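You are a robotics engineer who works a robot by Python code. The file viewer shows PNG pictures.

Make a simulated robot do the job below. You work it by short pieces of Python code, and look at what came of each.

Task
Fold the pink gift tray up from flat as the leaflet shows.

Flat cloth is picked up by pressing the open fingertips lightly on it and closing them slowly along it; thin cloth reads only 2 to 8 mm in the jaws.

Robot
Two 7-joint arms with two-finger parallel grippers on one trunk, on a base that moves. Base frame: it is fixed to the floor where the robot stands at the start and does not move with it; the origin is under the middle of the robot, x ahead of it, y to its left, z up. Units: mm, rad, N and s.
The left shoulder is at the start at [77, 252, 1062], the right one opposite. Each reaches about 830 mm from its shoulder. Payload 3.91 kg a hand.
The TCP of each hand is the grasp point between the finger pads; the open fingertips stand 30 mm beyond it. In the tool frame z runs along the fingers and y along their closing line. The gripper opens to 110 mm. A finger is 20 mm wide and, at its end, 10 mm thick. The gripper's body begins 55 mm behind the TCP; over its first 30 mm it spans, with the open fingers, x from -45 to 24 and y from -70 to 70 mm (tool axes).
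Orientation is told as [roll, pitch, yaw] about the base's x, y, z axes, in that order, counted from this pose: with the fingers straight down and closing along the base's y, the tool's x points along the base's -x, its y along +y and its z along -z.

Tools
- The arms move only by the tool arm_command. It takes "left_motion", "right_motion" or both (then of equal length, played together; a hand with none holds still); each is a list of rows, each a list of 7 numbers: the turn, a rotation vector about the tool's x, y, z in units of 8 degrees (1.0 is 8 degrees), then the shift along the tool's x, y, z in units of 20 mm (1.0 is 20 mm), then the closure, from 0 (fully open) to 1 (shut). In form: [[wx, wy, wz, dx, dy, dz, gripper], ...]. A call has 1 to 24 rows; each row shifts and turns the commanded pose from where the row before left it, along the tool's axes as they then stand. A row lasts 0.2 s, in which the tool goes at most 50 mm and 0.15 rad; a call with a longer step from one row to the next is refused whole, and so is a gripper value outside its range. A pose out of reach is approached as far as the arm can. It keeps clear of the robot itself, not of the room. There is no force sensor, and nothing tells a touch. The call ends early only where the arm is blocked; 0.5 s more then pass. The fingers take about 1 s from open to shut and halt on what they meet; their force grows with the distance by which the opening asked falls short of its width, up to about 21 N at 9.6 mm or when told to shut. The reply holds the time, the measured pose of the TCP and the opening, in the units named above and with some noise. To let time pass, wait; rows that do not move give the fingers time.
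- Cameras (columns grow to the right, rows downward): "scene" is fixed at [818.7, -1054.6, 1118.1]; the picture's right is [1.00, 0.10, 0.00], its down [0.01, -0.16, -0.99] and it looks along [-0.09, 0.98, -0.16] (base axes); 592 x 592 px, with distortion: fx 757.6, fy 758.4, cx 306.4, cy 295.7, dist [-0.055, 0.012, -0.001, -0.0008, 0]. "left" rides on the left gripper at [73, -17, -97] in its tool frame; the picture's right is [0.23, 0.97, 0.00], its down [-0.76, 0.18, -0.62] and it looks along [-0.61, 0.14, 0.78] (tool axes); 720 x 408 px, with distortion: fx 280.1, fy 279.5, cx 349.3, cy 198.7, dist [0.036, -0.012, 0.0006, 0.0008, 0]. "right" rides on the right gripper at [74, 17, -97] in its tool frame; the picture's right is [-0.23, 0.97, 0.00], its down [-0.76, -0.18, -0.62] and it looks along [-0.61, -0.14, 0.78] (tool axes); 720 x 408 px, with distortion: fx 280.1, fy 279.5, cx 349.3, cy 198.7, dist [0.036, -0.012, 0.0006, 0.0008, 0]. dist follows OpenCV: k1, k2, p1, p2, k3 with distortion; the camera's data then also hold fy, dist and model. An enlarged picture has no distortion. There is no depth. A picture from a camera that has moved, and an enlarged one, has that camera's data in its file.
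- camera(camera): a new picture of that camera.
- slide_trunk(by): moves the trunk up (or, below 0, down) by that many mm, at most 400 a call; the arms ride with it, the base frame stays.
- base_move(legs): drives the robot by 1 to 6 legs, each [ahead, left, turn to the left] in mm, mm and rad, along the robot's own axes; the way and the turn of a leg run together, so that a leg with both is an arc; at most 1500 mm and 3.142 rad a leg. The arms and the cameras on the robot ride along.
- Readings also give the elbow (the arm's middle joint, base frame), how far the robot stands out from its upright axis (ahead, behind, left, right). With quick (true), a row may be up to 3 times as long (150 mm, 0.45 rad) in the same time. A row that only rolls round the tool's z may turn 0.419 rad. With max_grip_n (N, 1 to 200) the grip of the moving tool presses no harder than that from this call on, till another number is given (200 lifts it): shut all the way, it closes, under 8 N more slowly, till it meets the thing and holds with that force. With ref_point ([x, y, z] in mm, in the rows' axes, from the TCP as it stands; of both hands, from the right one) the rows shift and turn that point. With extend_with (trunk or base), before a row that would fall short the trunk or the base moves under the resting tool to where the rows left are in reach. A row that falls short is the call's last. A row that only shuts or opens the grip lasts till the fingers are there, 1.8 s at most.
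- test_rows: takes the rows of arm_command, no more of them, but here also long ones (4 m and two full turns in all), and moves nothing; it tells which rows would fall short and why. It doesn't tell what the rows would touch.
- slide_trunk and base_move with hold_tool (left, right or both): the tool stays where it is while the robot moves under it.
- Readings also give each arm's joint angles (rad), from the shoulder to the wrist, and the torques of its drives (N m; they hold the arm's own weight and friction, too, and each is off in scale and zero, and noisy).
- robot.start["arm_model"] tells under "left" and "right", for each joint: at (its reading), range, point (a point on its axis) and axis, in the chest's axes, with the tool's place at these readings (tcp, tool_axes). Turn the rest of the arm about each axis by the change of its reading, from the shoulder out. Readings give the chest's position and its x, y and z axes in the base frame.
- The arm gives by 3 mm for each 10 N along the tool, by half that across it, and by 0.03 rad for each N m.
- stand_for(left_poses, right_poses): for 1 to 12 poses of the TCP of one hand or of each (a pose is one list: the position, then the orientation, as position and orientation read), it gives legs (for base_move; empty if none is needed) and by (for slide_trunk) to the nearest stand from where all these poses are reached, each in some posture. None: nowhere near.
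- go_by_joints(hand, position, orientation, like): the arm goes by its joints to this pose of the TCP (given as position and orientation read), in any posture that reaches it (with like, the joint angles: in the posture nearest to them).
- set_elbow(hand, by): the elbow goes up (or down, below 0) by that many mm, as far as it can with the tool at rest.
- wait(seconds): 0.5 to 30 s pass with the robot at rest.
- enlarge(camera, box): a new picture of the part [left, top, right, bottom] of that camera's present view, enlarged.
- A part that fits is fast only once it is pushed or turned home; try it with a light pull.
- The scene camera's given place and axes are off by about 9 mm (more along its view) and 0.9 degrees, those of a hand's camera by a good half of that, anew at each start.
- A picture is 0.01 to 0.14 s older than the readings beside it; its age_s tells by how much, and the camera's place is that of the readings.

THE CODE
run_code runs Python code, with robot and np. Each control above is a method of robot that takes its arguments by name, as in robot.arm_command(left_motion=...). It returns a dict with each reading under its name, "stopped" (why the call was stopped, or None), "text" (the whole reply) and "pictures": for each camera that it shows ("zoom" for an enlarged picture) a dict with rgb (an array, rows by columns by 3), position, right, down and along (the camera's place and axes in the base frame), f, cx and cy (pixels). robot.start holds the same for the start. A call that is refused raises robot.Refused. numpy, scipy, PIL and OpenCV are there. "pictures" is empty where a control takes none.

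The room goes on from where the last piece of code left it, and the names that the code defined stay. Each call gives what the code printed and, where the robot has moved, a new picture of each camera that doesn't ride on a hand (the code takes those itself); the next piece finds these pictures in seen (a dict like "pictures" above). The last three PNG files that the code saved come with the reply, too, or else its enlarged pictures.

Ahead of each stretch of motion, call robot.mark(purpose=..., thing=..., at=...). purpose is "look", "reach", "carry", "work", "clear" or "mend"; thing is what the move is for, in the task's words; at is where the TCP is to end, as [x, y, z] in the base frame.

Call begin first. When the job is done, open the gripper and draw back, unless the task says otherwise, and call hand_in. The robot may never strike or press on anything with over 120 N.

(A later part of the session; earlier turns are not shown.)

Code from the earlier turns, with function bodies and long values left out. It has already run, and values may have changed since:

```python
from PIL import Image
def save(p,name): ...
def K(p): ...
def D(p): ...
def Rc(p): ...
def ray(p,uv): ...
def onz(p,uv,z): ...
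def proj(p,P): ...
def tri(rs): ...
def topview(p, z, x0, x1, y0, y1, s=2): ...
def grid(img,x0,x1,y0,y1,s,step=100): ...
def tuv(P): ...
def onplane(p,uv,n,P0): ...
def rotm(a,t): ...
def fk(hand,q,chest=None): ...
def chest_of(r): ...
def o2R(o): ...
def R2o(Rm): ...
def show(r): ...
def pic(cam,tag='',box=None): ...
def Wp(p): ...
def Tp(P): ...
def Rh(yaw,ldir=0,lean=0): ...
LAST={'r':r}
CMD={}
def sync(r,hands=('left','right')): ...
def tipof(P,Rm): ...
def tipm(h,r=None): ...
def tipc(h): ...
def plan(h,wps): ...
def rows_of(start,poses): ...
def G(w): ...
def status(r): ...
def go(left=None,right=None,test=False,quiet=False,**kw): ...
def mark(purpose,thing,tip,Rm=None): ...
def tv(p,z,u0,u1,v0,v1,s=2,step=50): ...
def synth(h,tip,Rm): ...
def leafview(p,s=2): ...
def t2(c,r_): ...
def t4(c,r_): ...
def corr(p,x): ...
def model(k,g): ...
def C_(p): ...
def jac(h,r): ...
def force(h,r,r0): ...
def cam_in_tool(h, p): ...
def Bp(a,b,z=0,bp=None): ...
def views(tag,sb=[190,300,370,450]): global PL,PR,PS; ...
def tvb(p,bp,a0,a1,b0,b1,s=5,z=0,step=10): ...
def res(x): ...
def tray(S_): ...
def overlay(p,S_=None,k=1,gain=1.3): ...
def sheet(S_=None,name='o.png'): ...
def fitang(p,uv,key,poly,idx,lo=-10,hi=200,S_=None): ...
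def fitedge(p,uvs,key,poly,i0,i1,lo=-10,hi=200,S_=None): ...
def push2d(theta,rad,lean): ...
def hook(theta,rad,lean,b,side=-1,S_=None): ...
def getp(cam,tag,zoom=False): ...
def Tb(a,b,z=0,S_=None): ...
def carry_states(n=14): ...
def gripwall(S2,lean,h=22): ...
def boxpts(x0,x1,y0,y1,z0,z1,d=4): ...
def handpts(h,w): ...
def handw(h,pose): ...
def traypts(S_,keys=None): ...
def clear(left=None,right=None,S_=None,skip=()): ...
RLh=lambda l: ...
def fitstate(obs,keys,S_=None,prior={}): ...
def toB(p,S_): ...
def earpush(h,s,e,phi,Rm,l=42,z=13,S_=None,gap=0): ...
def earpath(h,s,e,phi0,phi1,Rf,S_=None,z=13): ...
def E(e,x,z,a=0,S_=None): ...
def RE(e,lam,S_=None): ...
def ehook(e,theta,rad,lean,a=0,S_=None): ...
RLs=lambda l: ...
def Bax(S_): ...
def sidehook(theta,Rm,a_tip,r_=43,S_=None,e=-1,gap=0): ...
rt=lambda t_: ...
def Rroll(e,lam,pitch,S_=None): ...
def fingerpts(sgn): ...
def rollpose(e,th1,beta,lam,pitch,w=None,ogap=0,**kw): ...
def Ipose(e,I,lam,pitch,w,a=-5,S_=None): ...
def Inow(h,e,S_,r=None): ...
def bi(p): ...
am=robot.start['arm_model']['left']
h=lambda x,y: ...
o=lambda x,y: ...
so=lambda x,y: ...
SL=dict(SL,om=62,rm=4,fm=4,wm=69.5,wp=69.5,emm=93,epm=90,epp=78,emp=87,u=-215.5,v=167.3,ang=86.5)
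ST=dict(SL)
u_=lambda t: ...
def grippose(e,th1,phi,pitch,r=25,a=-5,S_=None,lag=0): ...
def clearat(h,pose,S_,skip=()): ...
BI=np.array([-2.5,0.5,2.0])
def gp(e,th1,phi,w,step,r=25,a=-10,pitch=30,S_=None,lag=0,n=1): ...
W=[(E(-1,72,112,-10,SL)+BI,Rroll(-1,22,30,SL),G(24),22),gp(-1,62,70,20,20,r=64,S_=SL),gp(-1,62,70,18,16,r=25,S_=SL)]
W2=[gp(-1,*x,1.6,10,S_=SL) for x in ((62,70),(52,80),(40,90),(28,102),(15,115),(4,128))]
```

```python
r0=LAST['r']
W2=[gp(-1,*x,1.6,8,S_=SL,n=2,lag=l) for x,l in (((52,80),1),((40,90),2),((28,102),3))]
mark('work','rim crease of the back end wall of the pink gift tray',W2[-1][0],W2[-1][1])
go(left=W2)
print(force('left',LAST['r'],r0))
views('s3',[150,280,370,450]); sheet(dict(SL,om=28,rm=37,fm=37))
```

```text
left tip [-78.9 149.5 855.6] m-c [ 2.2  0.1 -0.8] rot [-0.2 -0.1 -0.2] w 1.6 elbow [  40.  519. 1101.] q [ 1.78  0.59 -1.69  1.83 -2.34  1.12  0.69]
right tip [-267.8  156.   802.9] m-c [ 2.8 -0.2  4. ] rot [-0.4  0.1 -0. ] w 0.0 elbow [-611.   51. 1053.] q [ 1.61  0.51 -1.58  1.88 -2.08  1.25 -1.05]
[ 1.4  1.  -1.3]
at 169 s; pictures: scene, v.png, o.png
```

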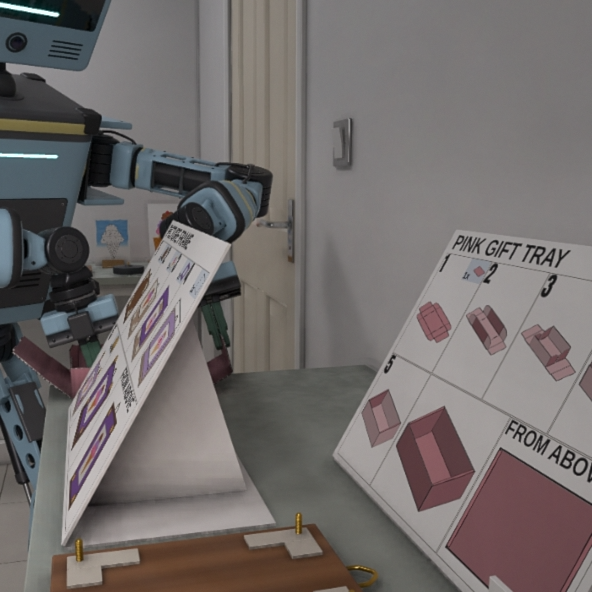

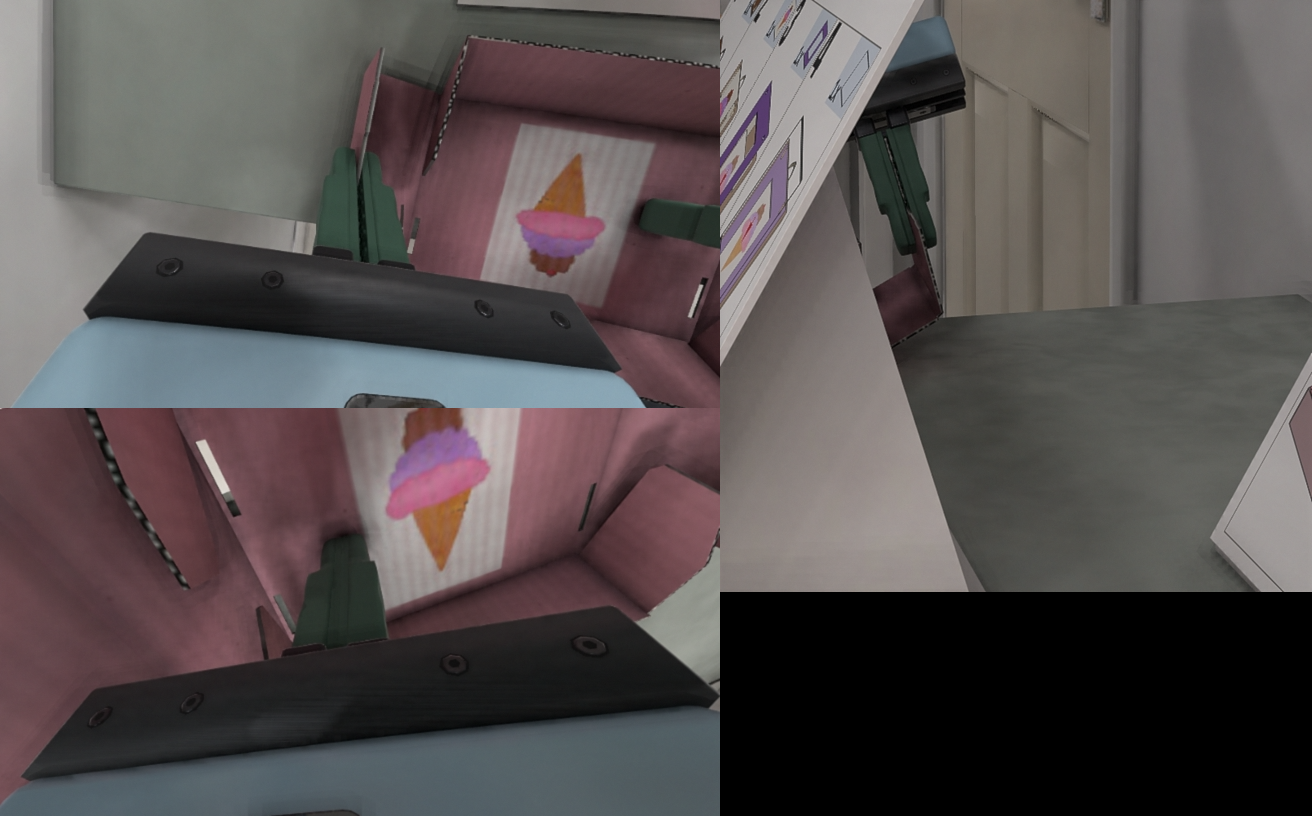

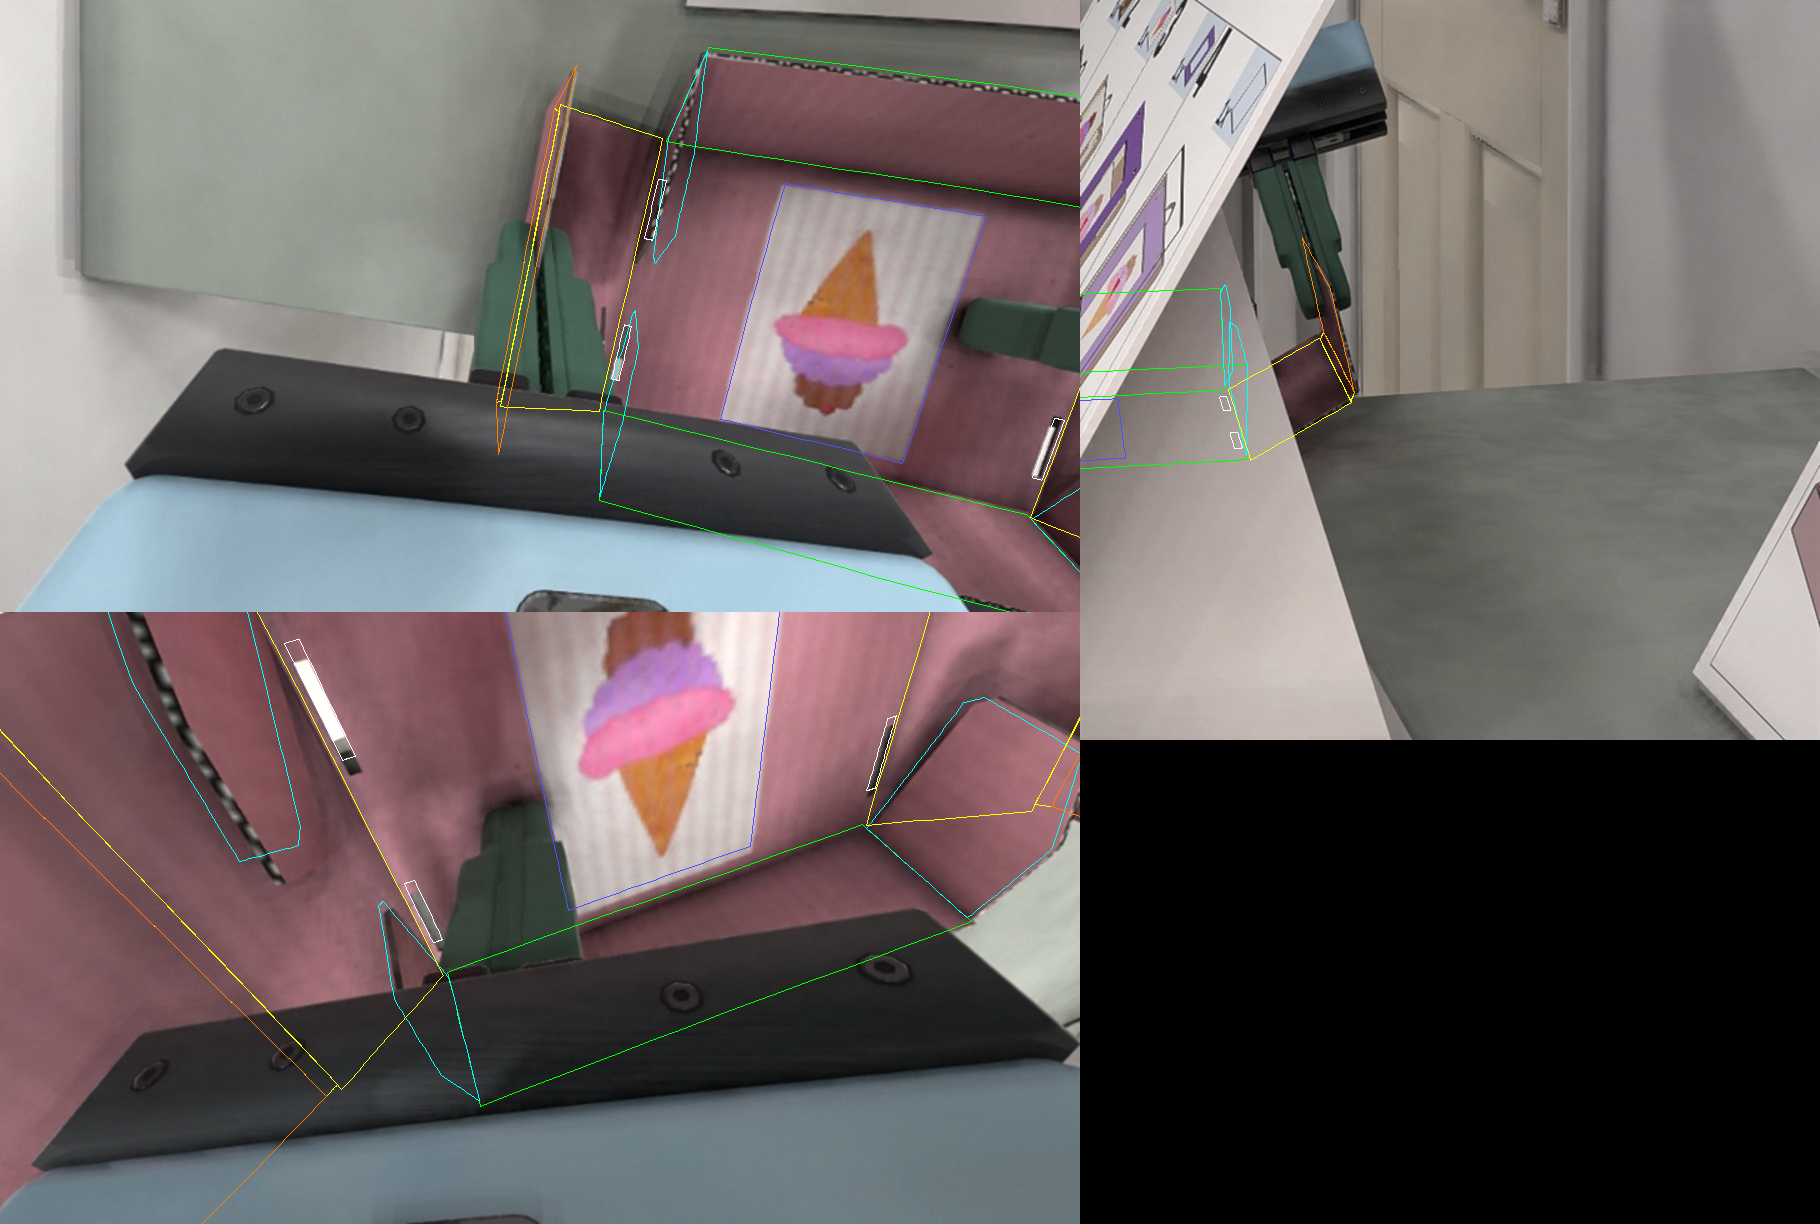

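```python
print(np.round(am['range'],2))
W2=[gp(-1,*x,1.6,8,S_=SL,n=2,lag=l,a=-11) for x,l in (((15,115),2),((4,128),1))]
clear(left=W2); 
mark('work','rim crease of the back end wall of the pink gift tray',W2[-1][0],W2[-1][1])
go(left=W2)
print(force('left',LAST['r'],r0))
views('s4',[150,280,370,450]); sheet(dict(SL,om=4,rm=62,fm=62))
```

```text
[[-1.15  2.97]
 [-0.4   2.57]
 [-2.57  2.57]
 [ 0.03  2.51]
 [-2.86  2.86]
 [-2.01  2.01]
 [-3.    3.  ]]
4 rows; clearances <30: {'hands': (20.7, 3), 'lf:table': (20.0, 3), 'rf:table': (0.0, 0)}
left tip [-82.6 148.8 830.6] m-c [ 2.8  0.1 -0.2] rot [ 0.5  0.  -0.4] w 1.6 elbow [   7.  473. 1076.] q [ 1.74  0.42 -1.85  1.83 -2.75  1.42  0.82]
right tip [-266.4  156.3  803.9] m-c [4.1 0.1 5. ] rot [-0.3 -0.  -0. ] w 0.0 elbow [-611.   51. 1053.] q [ 1.61  0.52 -1.58  1.88 -2.08  1.26 -1.05]
[-2.3 -1.2 -4.2]
at 170 s; pictures: scene, v.png, o.png
```

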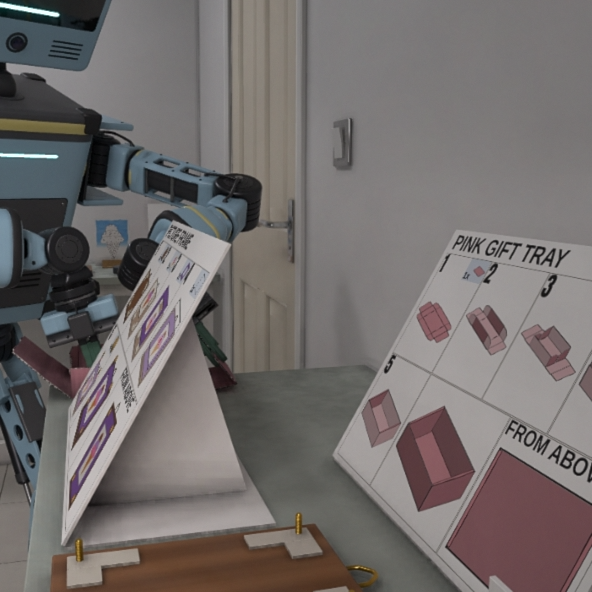

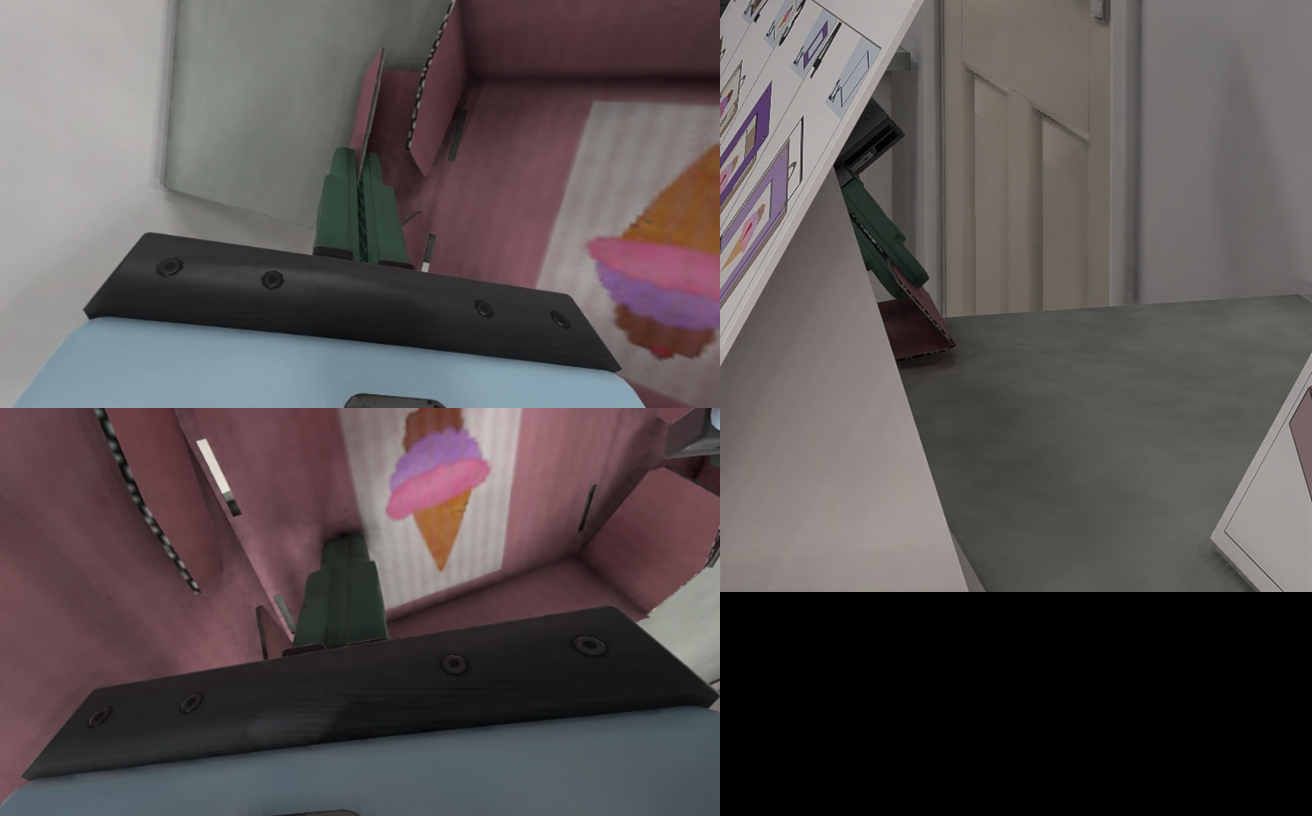

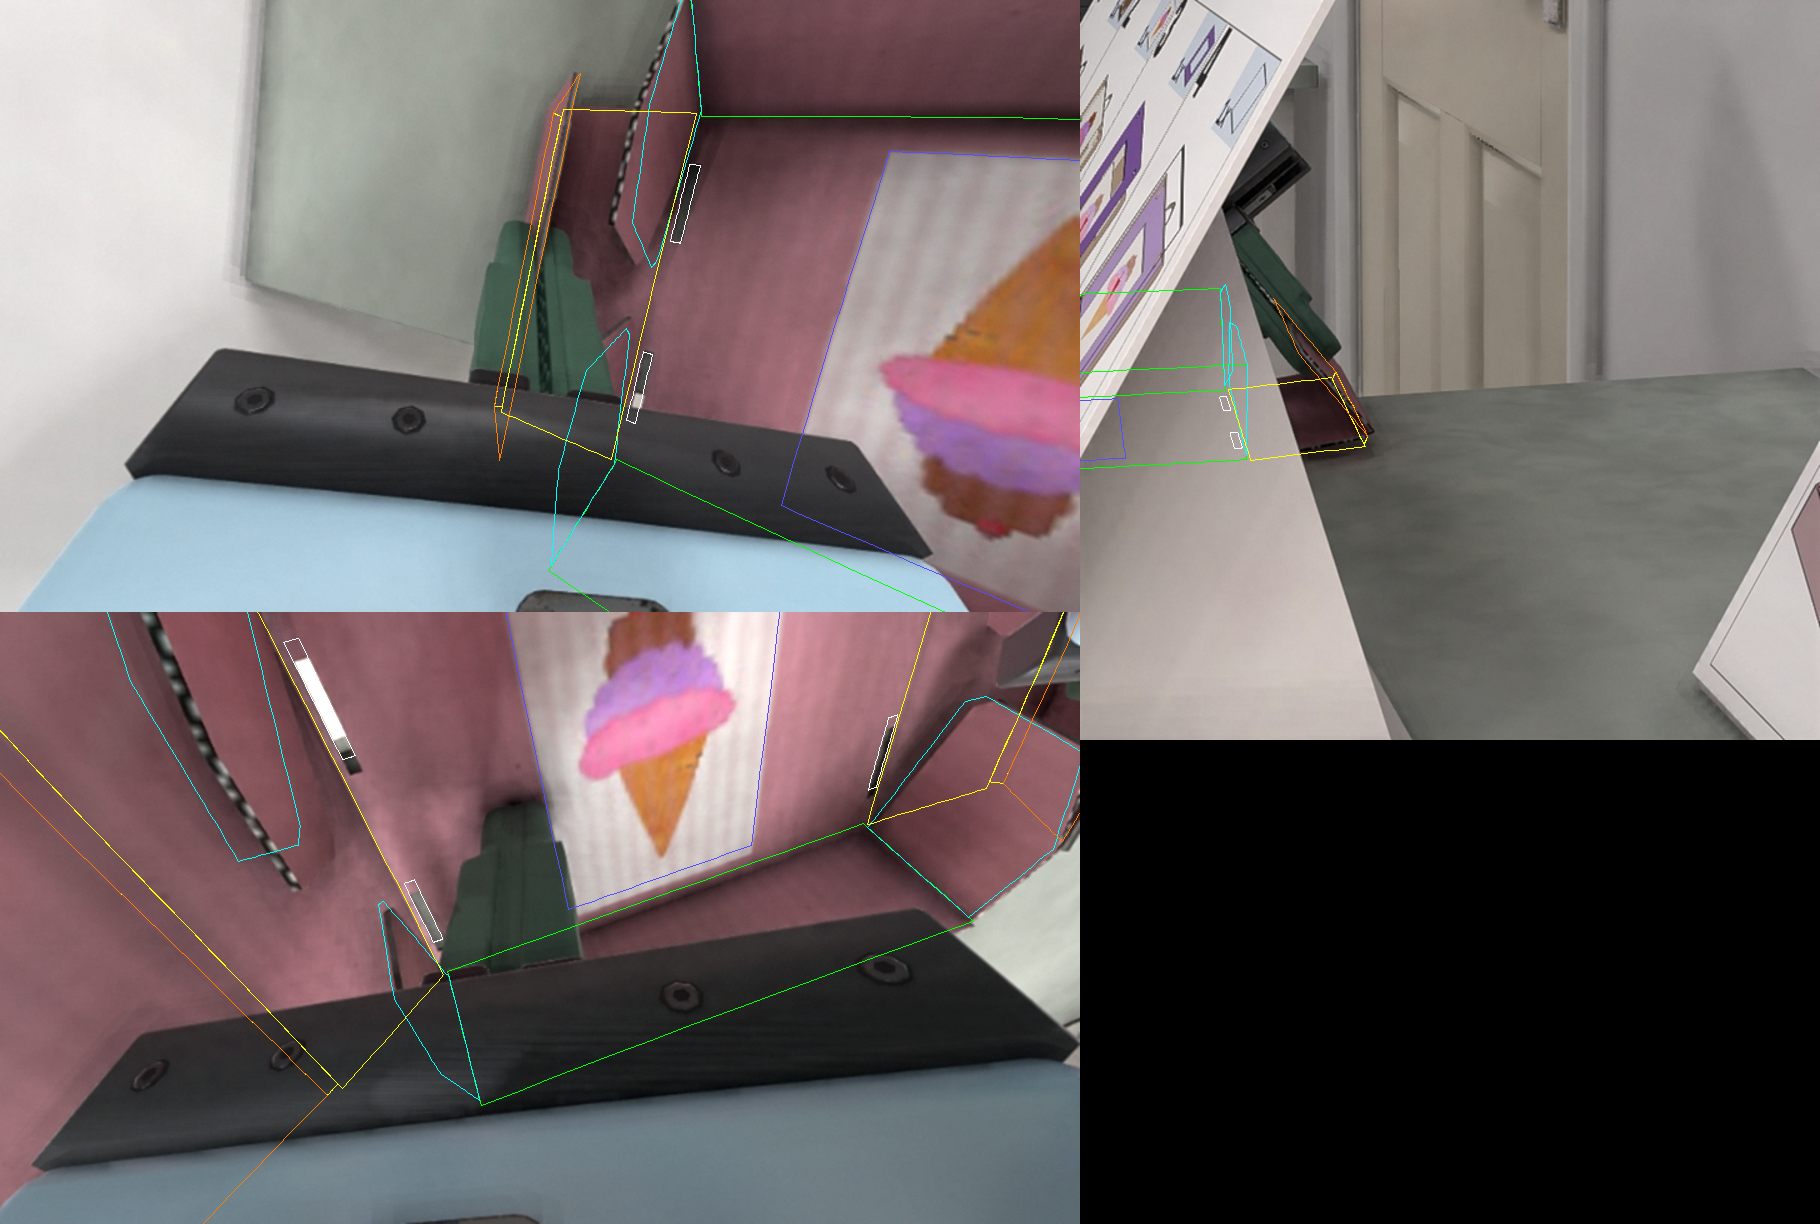

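```python
robot.wait(seconds=3)
W=[gp(-1,18,113,6,10,S_=SL,a=-11,n=2),gp(-1,32,100,20,10,S_=SL,n=2),gp(-1,38,96,28,14,r=45,S_=SL),gp(-1,40,92,32,16,r=66,S_=SL),(E(-1,62,108,-7,SL)+BI,Rroll(-1,22,30,SL),G(42),14)]
clear(left=W)
mark('reach','back end wall and its creased flap, to roll it over the ears',W[-1][0],W[-1][1])
go(left=W)
views('s5',[150,280,370,450]); sheet(dict(SL,om=40,rm=28,fm=28))
```

```text
13 rows; clearances <30: {'lf:table': (25.2, 0), 'rf:table': (0.0, 0)}
left tip [-59.6 152.8 910.3] m-c [ 2.1  1.6 -1.3] rot [-0.1  0.5 -0.2] w 42.0 elbow [  54.  564. 1102.] q [ 1.73  0.73 -1.43  1.58 -1.46  0.96  0.16]
right tip [-266.7  156.3  803.9] m-c [3.9 0.1 5. ] rot [-0.3 -0.  -0. ] w 0.0 elbow [-611.   54. 1052.] q [ 1.6   0.51 -1.58  1.88 -2.08  1.25 -1.06]
at 176 s; pictures: scene, v.png, o.png
```

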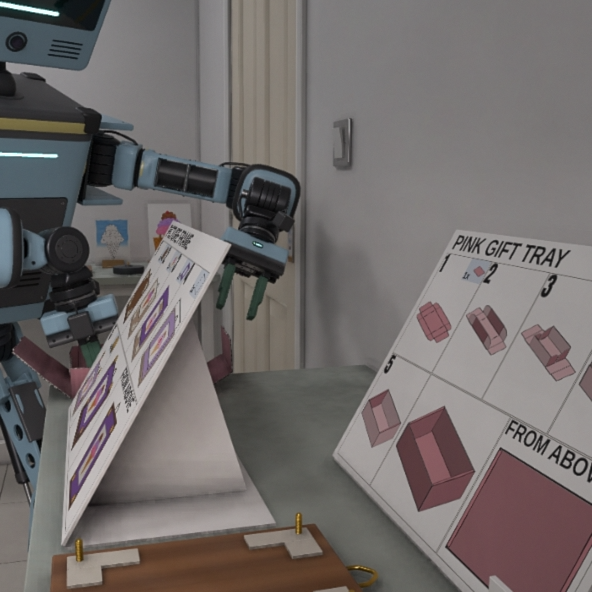

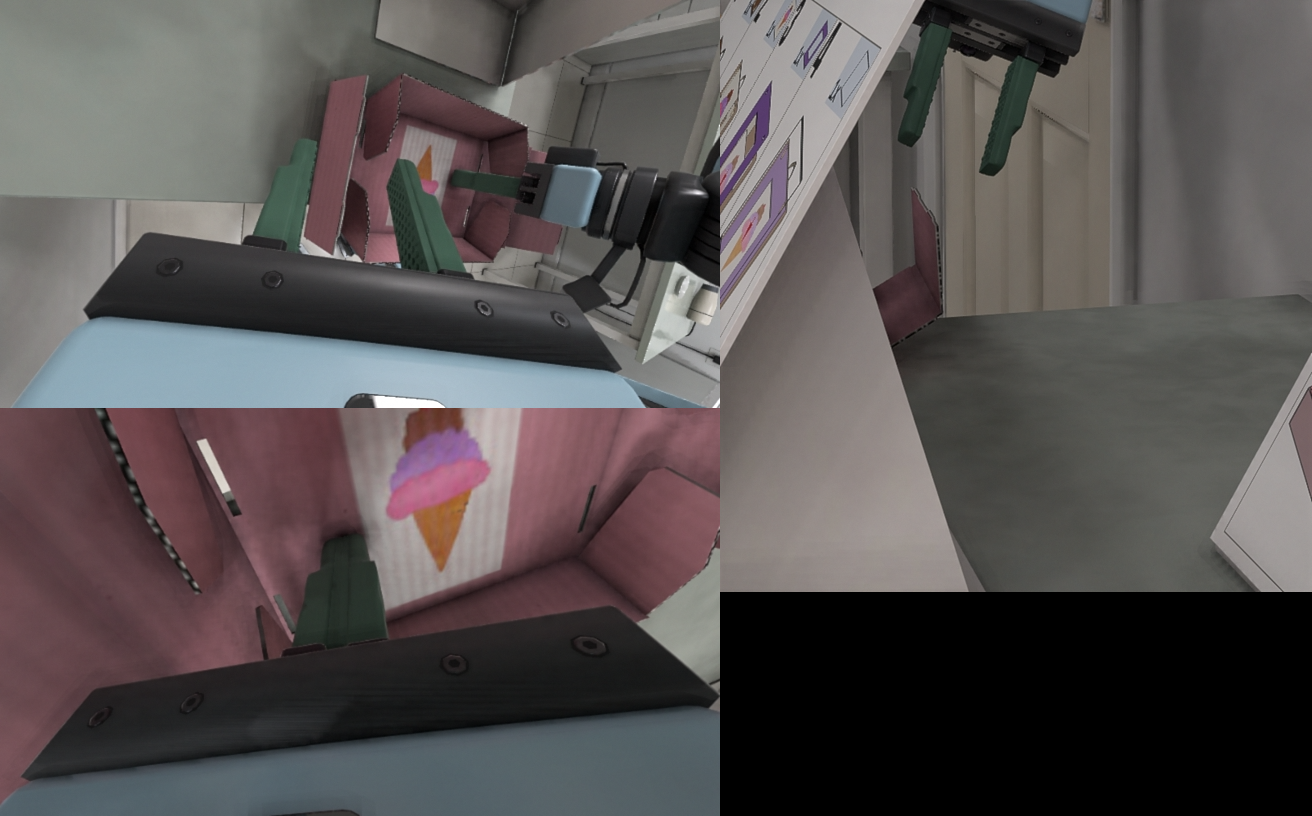

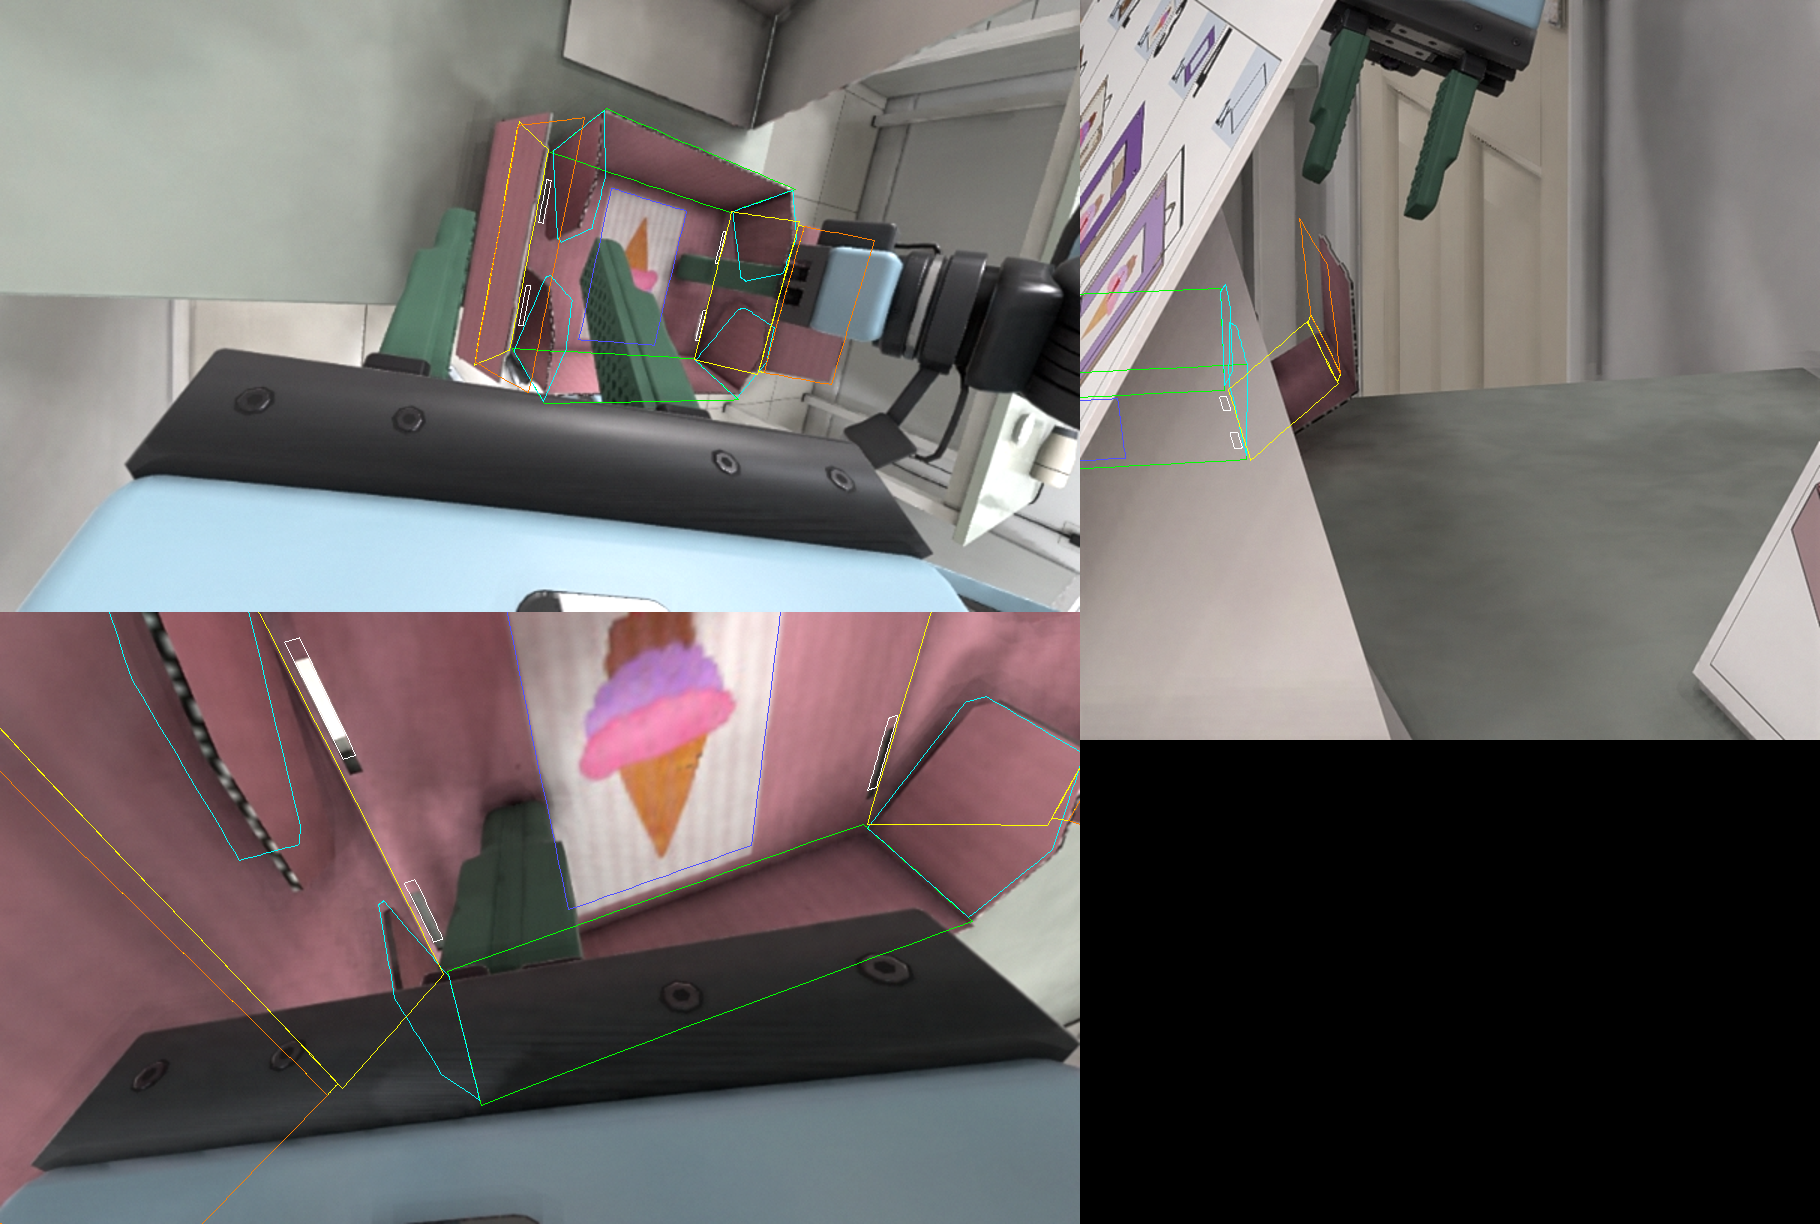

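```python
z=pic('left','s5z',[290,50,570,290]); Image.fromarray(np.clip(z['rgb']*1.3,0,255).astype(np.uint8)).resize((z['rgb'].shape[1]*2,z['rgb'].shape[0]*2),Image.BICUBIC).save('z2.png')
SL=dict(SL,om=29,rm=31.5,fm=31.5,wp=74,wm=70,epm=79,emm=88,epp=78,emp=87)
overlay(z,SL,2).save('z1.png')
def Opose(e,O,lam,pitch,w,a=-5,S_=None):
    l=np.radians(lam); c=np.array([-np.cos(l),np.sin(l)])
    return Ipose(e,np.array(O,float)+w*c,lam,pitch,w,a,S_)
def onwall(th,rho,gap=0): return rho*u_(th)+(1+gap)*u_(th-90)
RA=[((30,100),40,60,None),((47,17),45,62,29),(onwall(40,43,1),45,62,40),(onwall(52,43),45,66,52),(onwall(65,43),45,72,65),(onwall(77,43),45,76,77),(onwall(87,42),45,74,87)]
for i,(O,lam,w,th) in enumerate(RA):
    p=(Ipose if th is None else Opose)(-1,O,lam,30,w,S_=SL); print(th,end=' '); clearat('left',p,dict(SL,om=th or 29))
```

```text
None 1 rows; clearances <30: {'lf:fm': (26.1, 0), 'rf:table': (0.0, 0), 'rf:floor': (0.8, 0), 'rf:emp': (10.7, 0), 'rf:op': (25.2, 0), 'rb:emp': (16.9, 0), 'rb:epp': (22.4, 0), 'rb:rp': (28.5, 0), 'rb:fp': (25.7, 0)}
29 1 rows; clearances <30: {'lf:table': (11.5, 0), 'lf:emm': (18.1, 0), 'lf:epm': (18.0, 0), 'lf:om': (6.8, 0), 'lf:rm': (6.8, 0), 'lf:fm': (7.9, 0), 'lb:fm': (23.1, 0), 'rf:table': (0.0, 0), 'rf:floor': (0.8, 0), 'rf:emp': (10.7, 0), 'rf:op': (25.2, 0), 'rb:emp': (16.9, 0), 'rb:epp': (22.4, 0), 'rb:rp': (28.5, 0), 'rb:fp': (25.7, 0)}
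40 1 rows; clearances <30: {'lf:table': (20.6, 0), 'lf:emm': (24.1, 0), 'lf:epm': (25.3, 0), 'lf:om': (1.2, 0), 'lf:rm': (1.3, 0), 'lf:fm': (3.1, 0), 'lb:fm': (26.8, 0), 'rf:table': (0.0, 0), 'rf:floor': (0.8, 0), 'rf:emp': (10.7, 0), 'rf:op': (25.2, 0), 'rb:emp': (16.9, 0), 'rb:epp': (22.4, 0), 'rb:rp': (28.5, 0), 'rb:fp': (25.7, 0)}
52 1 rows; clearances <30: {'lf:table': (27.8, 0), 'lf:epm': (19.5, 0), 'lf:om': (1.4, 0), 'lf:rm': (2.2, 0), 'lf:fm': (4.7, 0), 'rf:table': (0.0, 0), 'rf:floor': (0.8, 0), 'rf:emp': (10.7, 0), 'rf:op': (25.2, 0), 'rb:emp': (16.9, 0), 'rb:epp': (22.4, 0), 'rb:rp': (28.5, 0), 'rb:fp': (25.7, 0)}
65 1 rows; clearances <30: {'lf:emm': (24.6, 0), 'lf:epm': (13.6, 0), 'lf:om': (1.4, 0), 'lf:rm': (4.1, 0), 'lf:fm': (7.4, 0), 'rf:table': (0.0, 0), 'rf:floor': (0.8, 0), 'rf:emp': (10.7, 0), 'rf:op': (25.2, 0), 'rb:emp': (16.9, 0), 'rb:epp': (22.4, 0), 'rb:rp': (28.5, 0), 'rb:fp': (25.7, 0)}
77 1 rows; clearances <30: {'lf:emm': (17.5, 0), 'lf:epm': (10.0, 0), 'lf:om': (1.4, 0), 'lf:rm': (5.8, 0), 'lf:fm': (9.6, 0), 'rf:table': (0.0, 0), 'rf:floor': (0.8, 0), 'rf:emp': (10.7, 0), 'rf:op': (25.2, 0), 'rb:emp': (16.9, 0), 'rb:epp': (22.4, 0), 'rb:rp': (28.5, 0), 'rb:fp': (25.7, 0)}
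87 1 rows; clearances <30: {'lf:emm': (11.0, 0), 'lf:epm': (6.7, 0), 'lf:om': (1.4, 0), 'lf:rm': (7.7, 0), 'lf:fm': (11.7, 0), 'rf:table': (0.0, 0), 'rf:floor': (0.8, 0), 'rf:emp': (10.7, 0), 'rf:op': (25.2, 0), 'rb:emp': (16.9, 0), 'rb:epp': (22.4, 0), 'rb:rp': (28.5, 0), 'rb:fp': (25.7, 0)}
at 176 s; pictures: z2.png, z1.png
```

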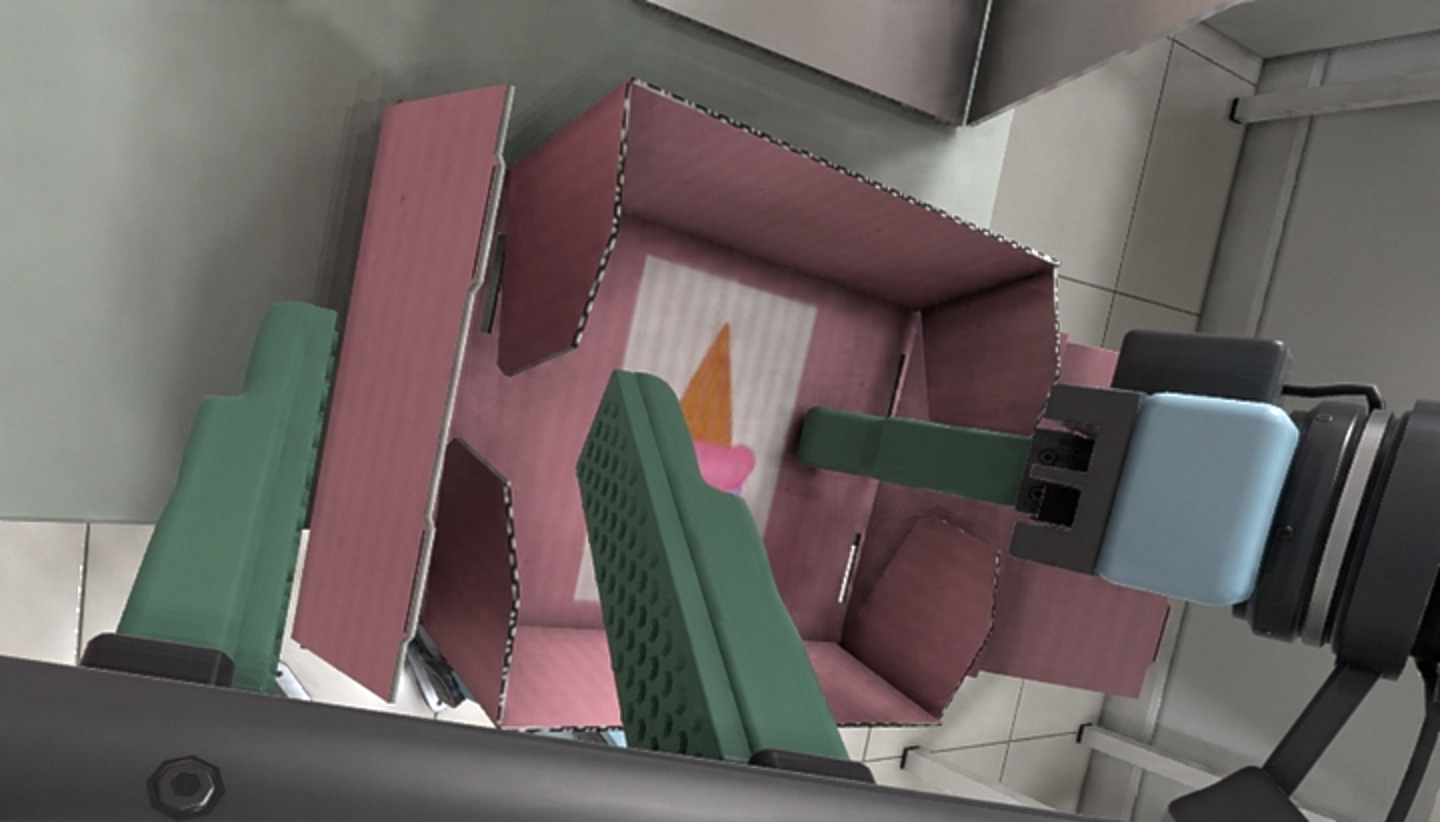

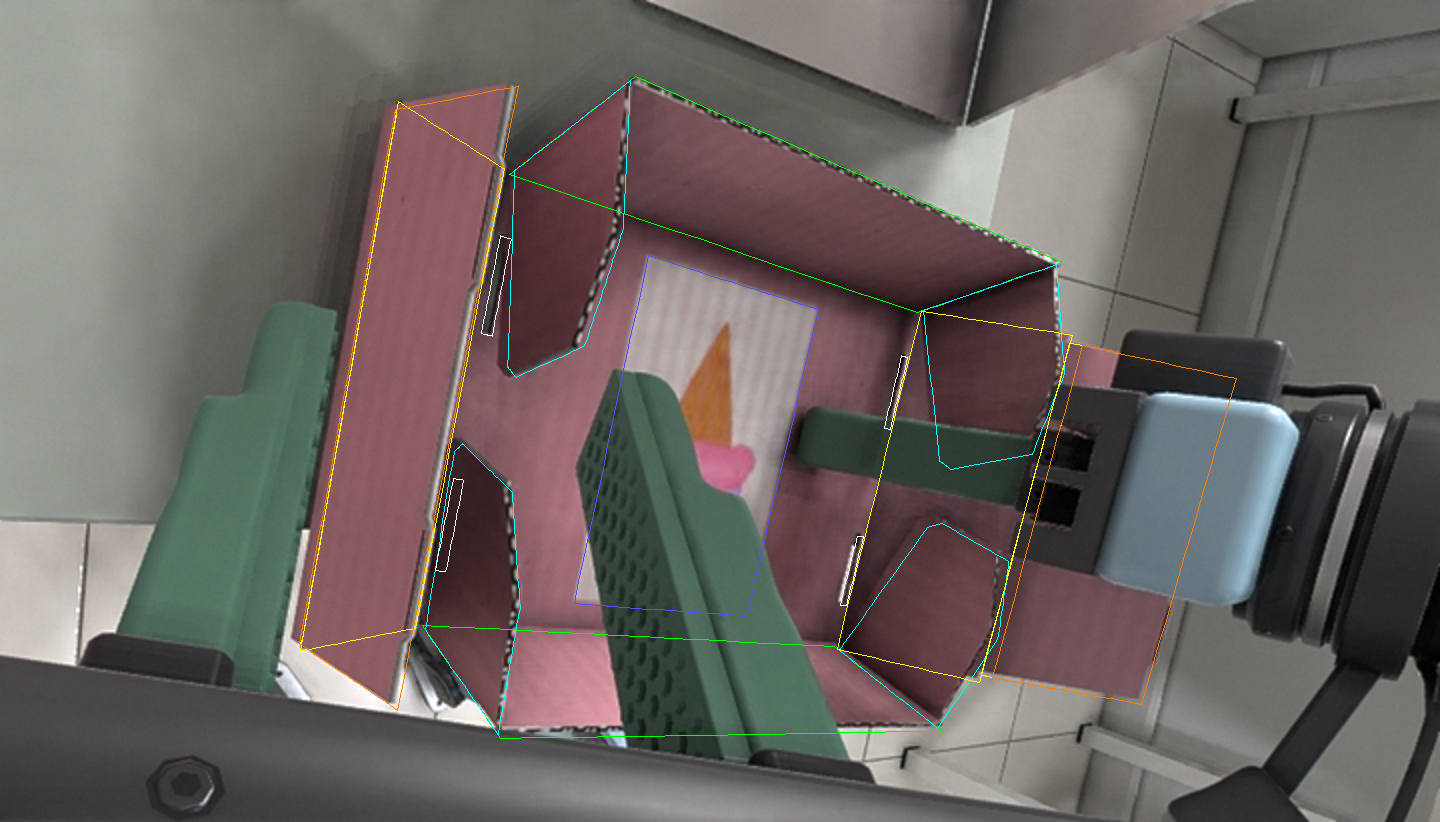

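```python
SL=dict(SL,u=-214.7); BI=np.array([-2.3,0,1.3])
RA[-1]=(onwall(86,42),45,72,86)
W=[bi((Ipose if th is None else Opose)(-1,O,lam,30,w,S_=SL))+(st,) for (O,lam,w,th),st in zip(RA,(22,18,7,7,7,7,6))]
clear(left=W); go(left=W,test=True)
mark('reach','back end wall of the pink gift tray',W[1][0],W[1][1])
go(left=W[:2],quiet=True)
mark('work','back end wall of the pink gift tray, up against the ears',W[-1][0],W[-1][1])
go(left=W[2:])
print(Inow('left',-1,SL))
views('s6',[150,280,370,450]); sheet(dict(SL,om=86,epm=88))
```

```text
16 rows; clearances <30: {'lf:table': (12.8, 5), 'rf:table': (0.0, 0)}
16 rows: every row is in reach
left tip [-137.8  158.   873.4] m-c [ 2.7  0.4 -0.3] rot [0.  0.3 0.3] w 72.3 elbow [  41.  563. 1050.] q [ 1.52  0.68 -1.36  1.54 -1.16  0.87  0.04]
right tip [-266.7  156.3  803.8] m-c [3.9 0.1 4.9] rot [-0.3 -0.  -0. ] w 0.0 elbow [-614.   54. 1052.] q [ 1.6   0.51 -1.58  1.88 -2.08  1.25 -1.06]
[[-46.8, 93.7], [4.4, 42.7]]
at 181 s; pictures: scene, v.png, o.png
```

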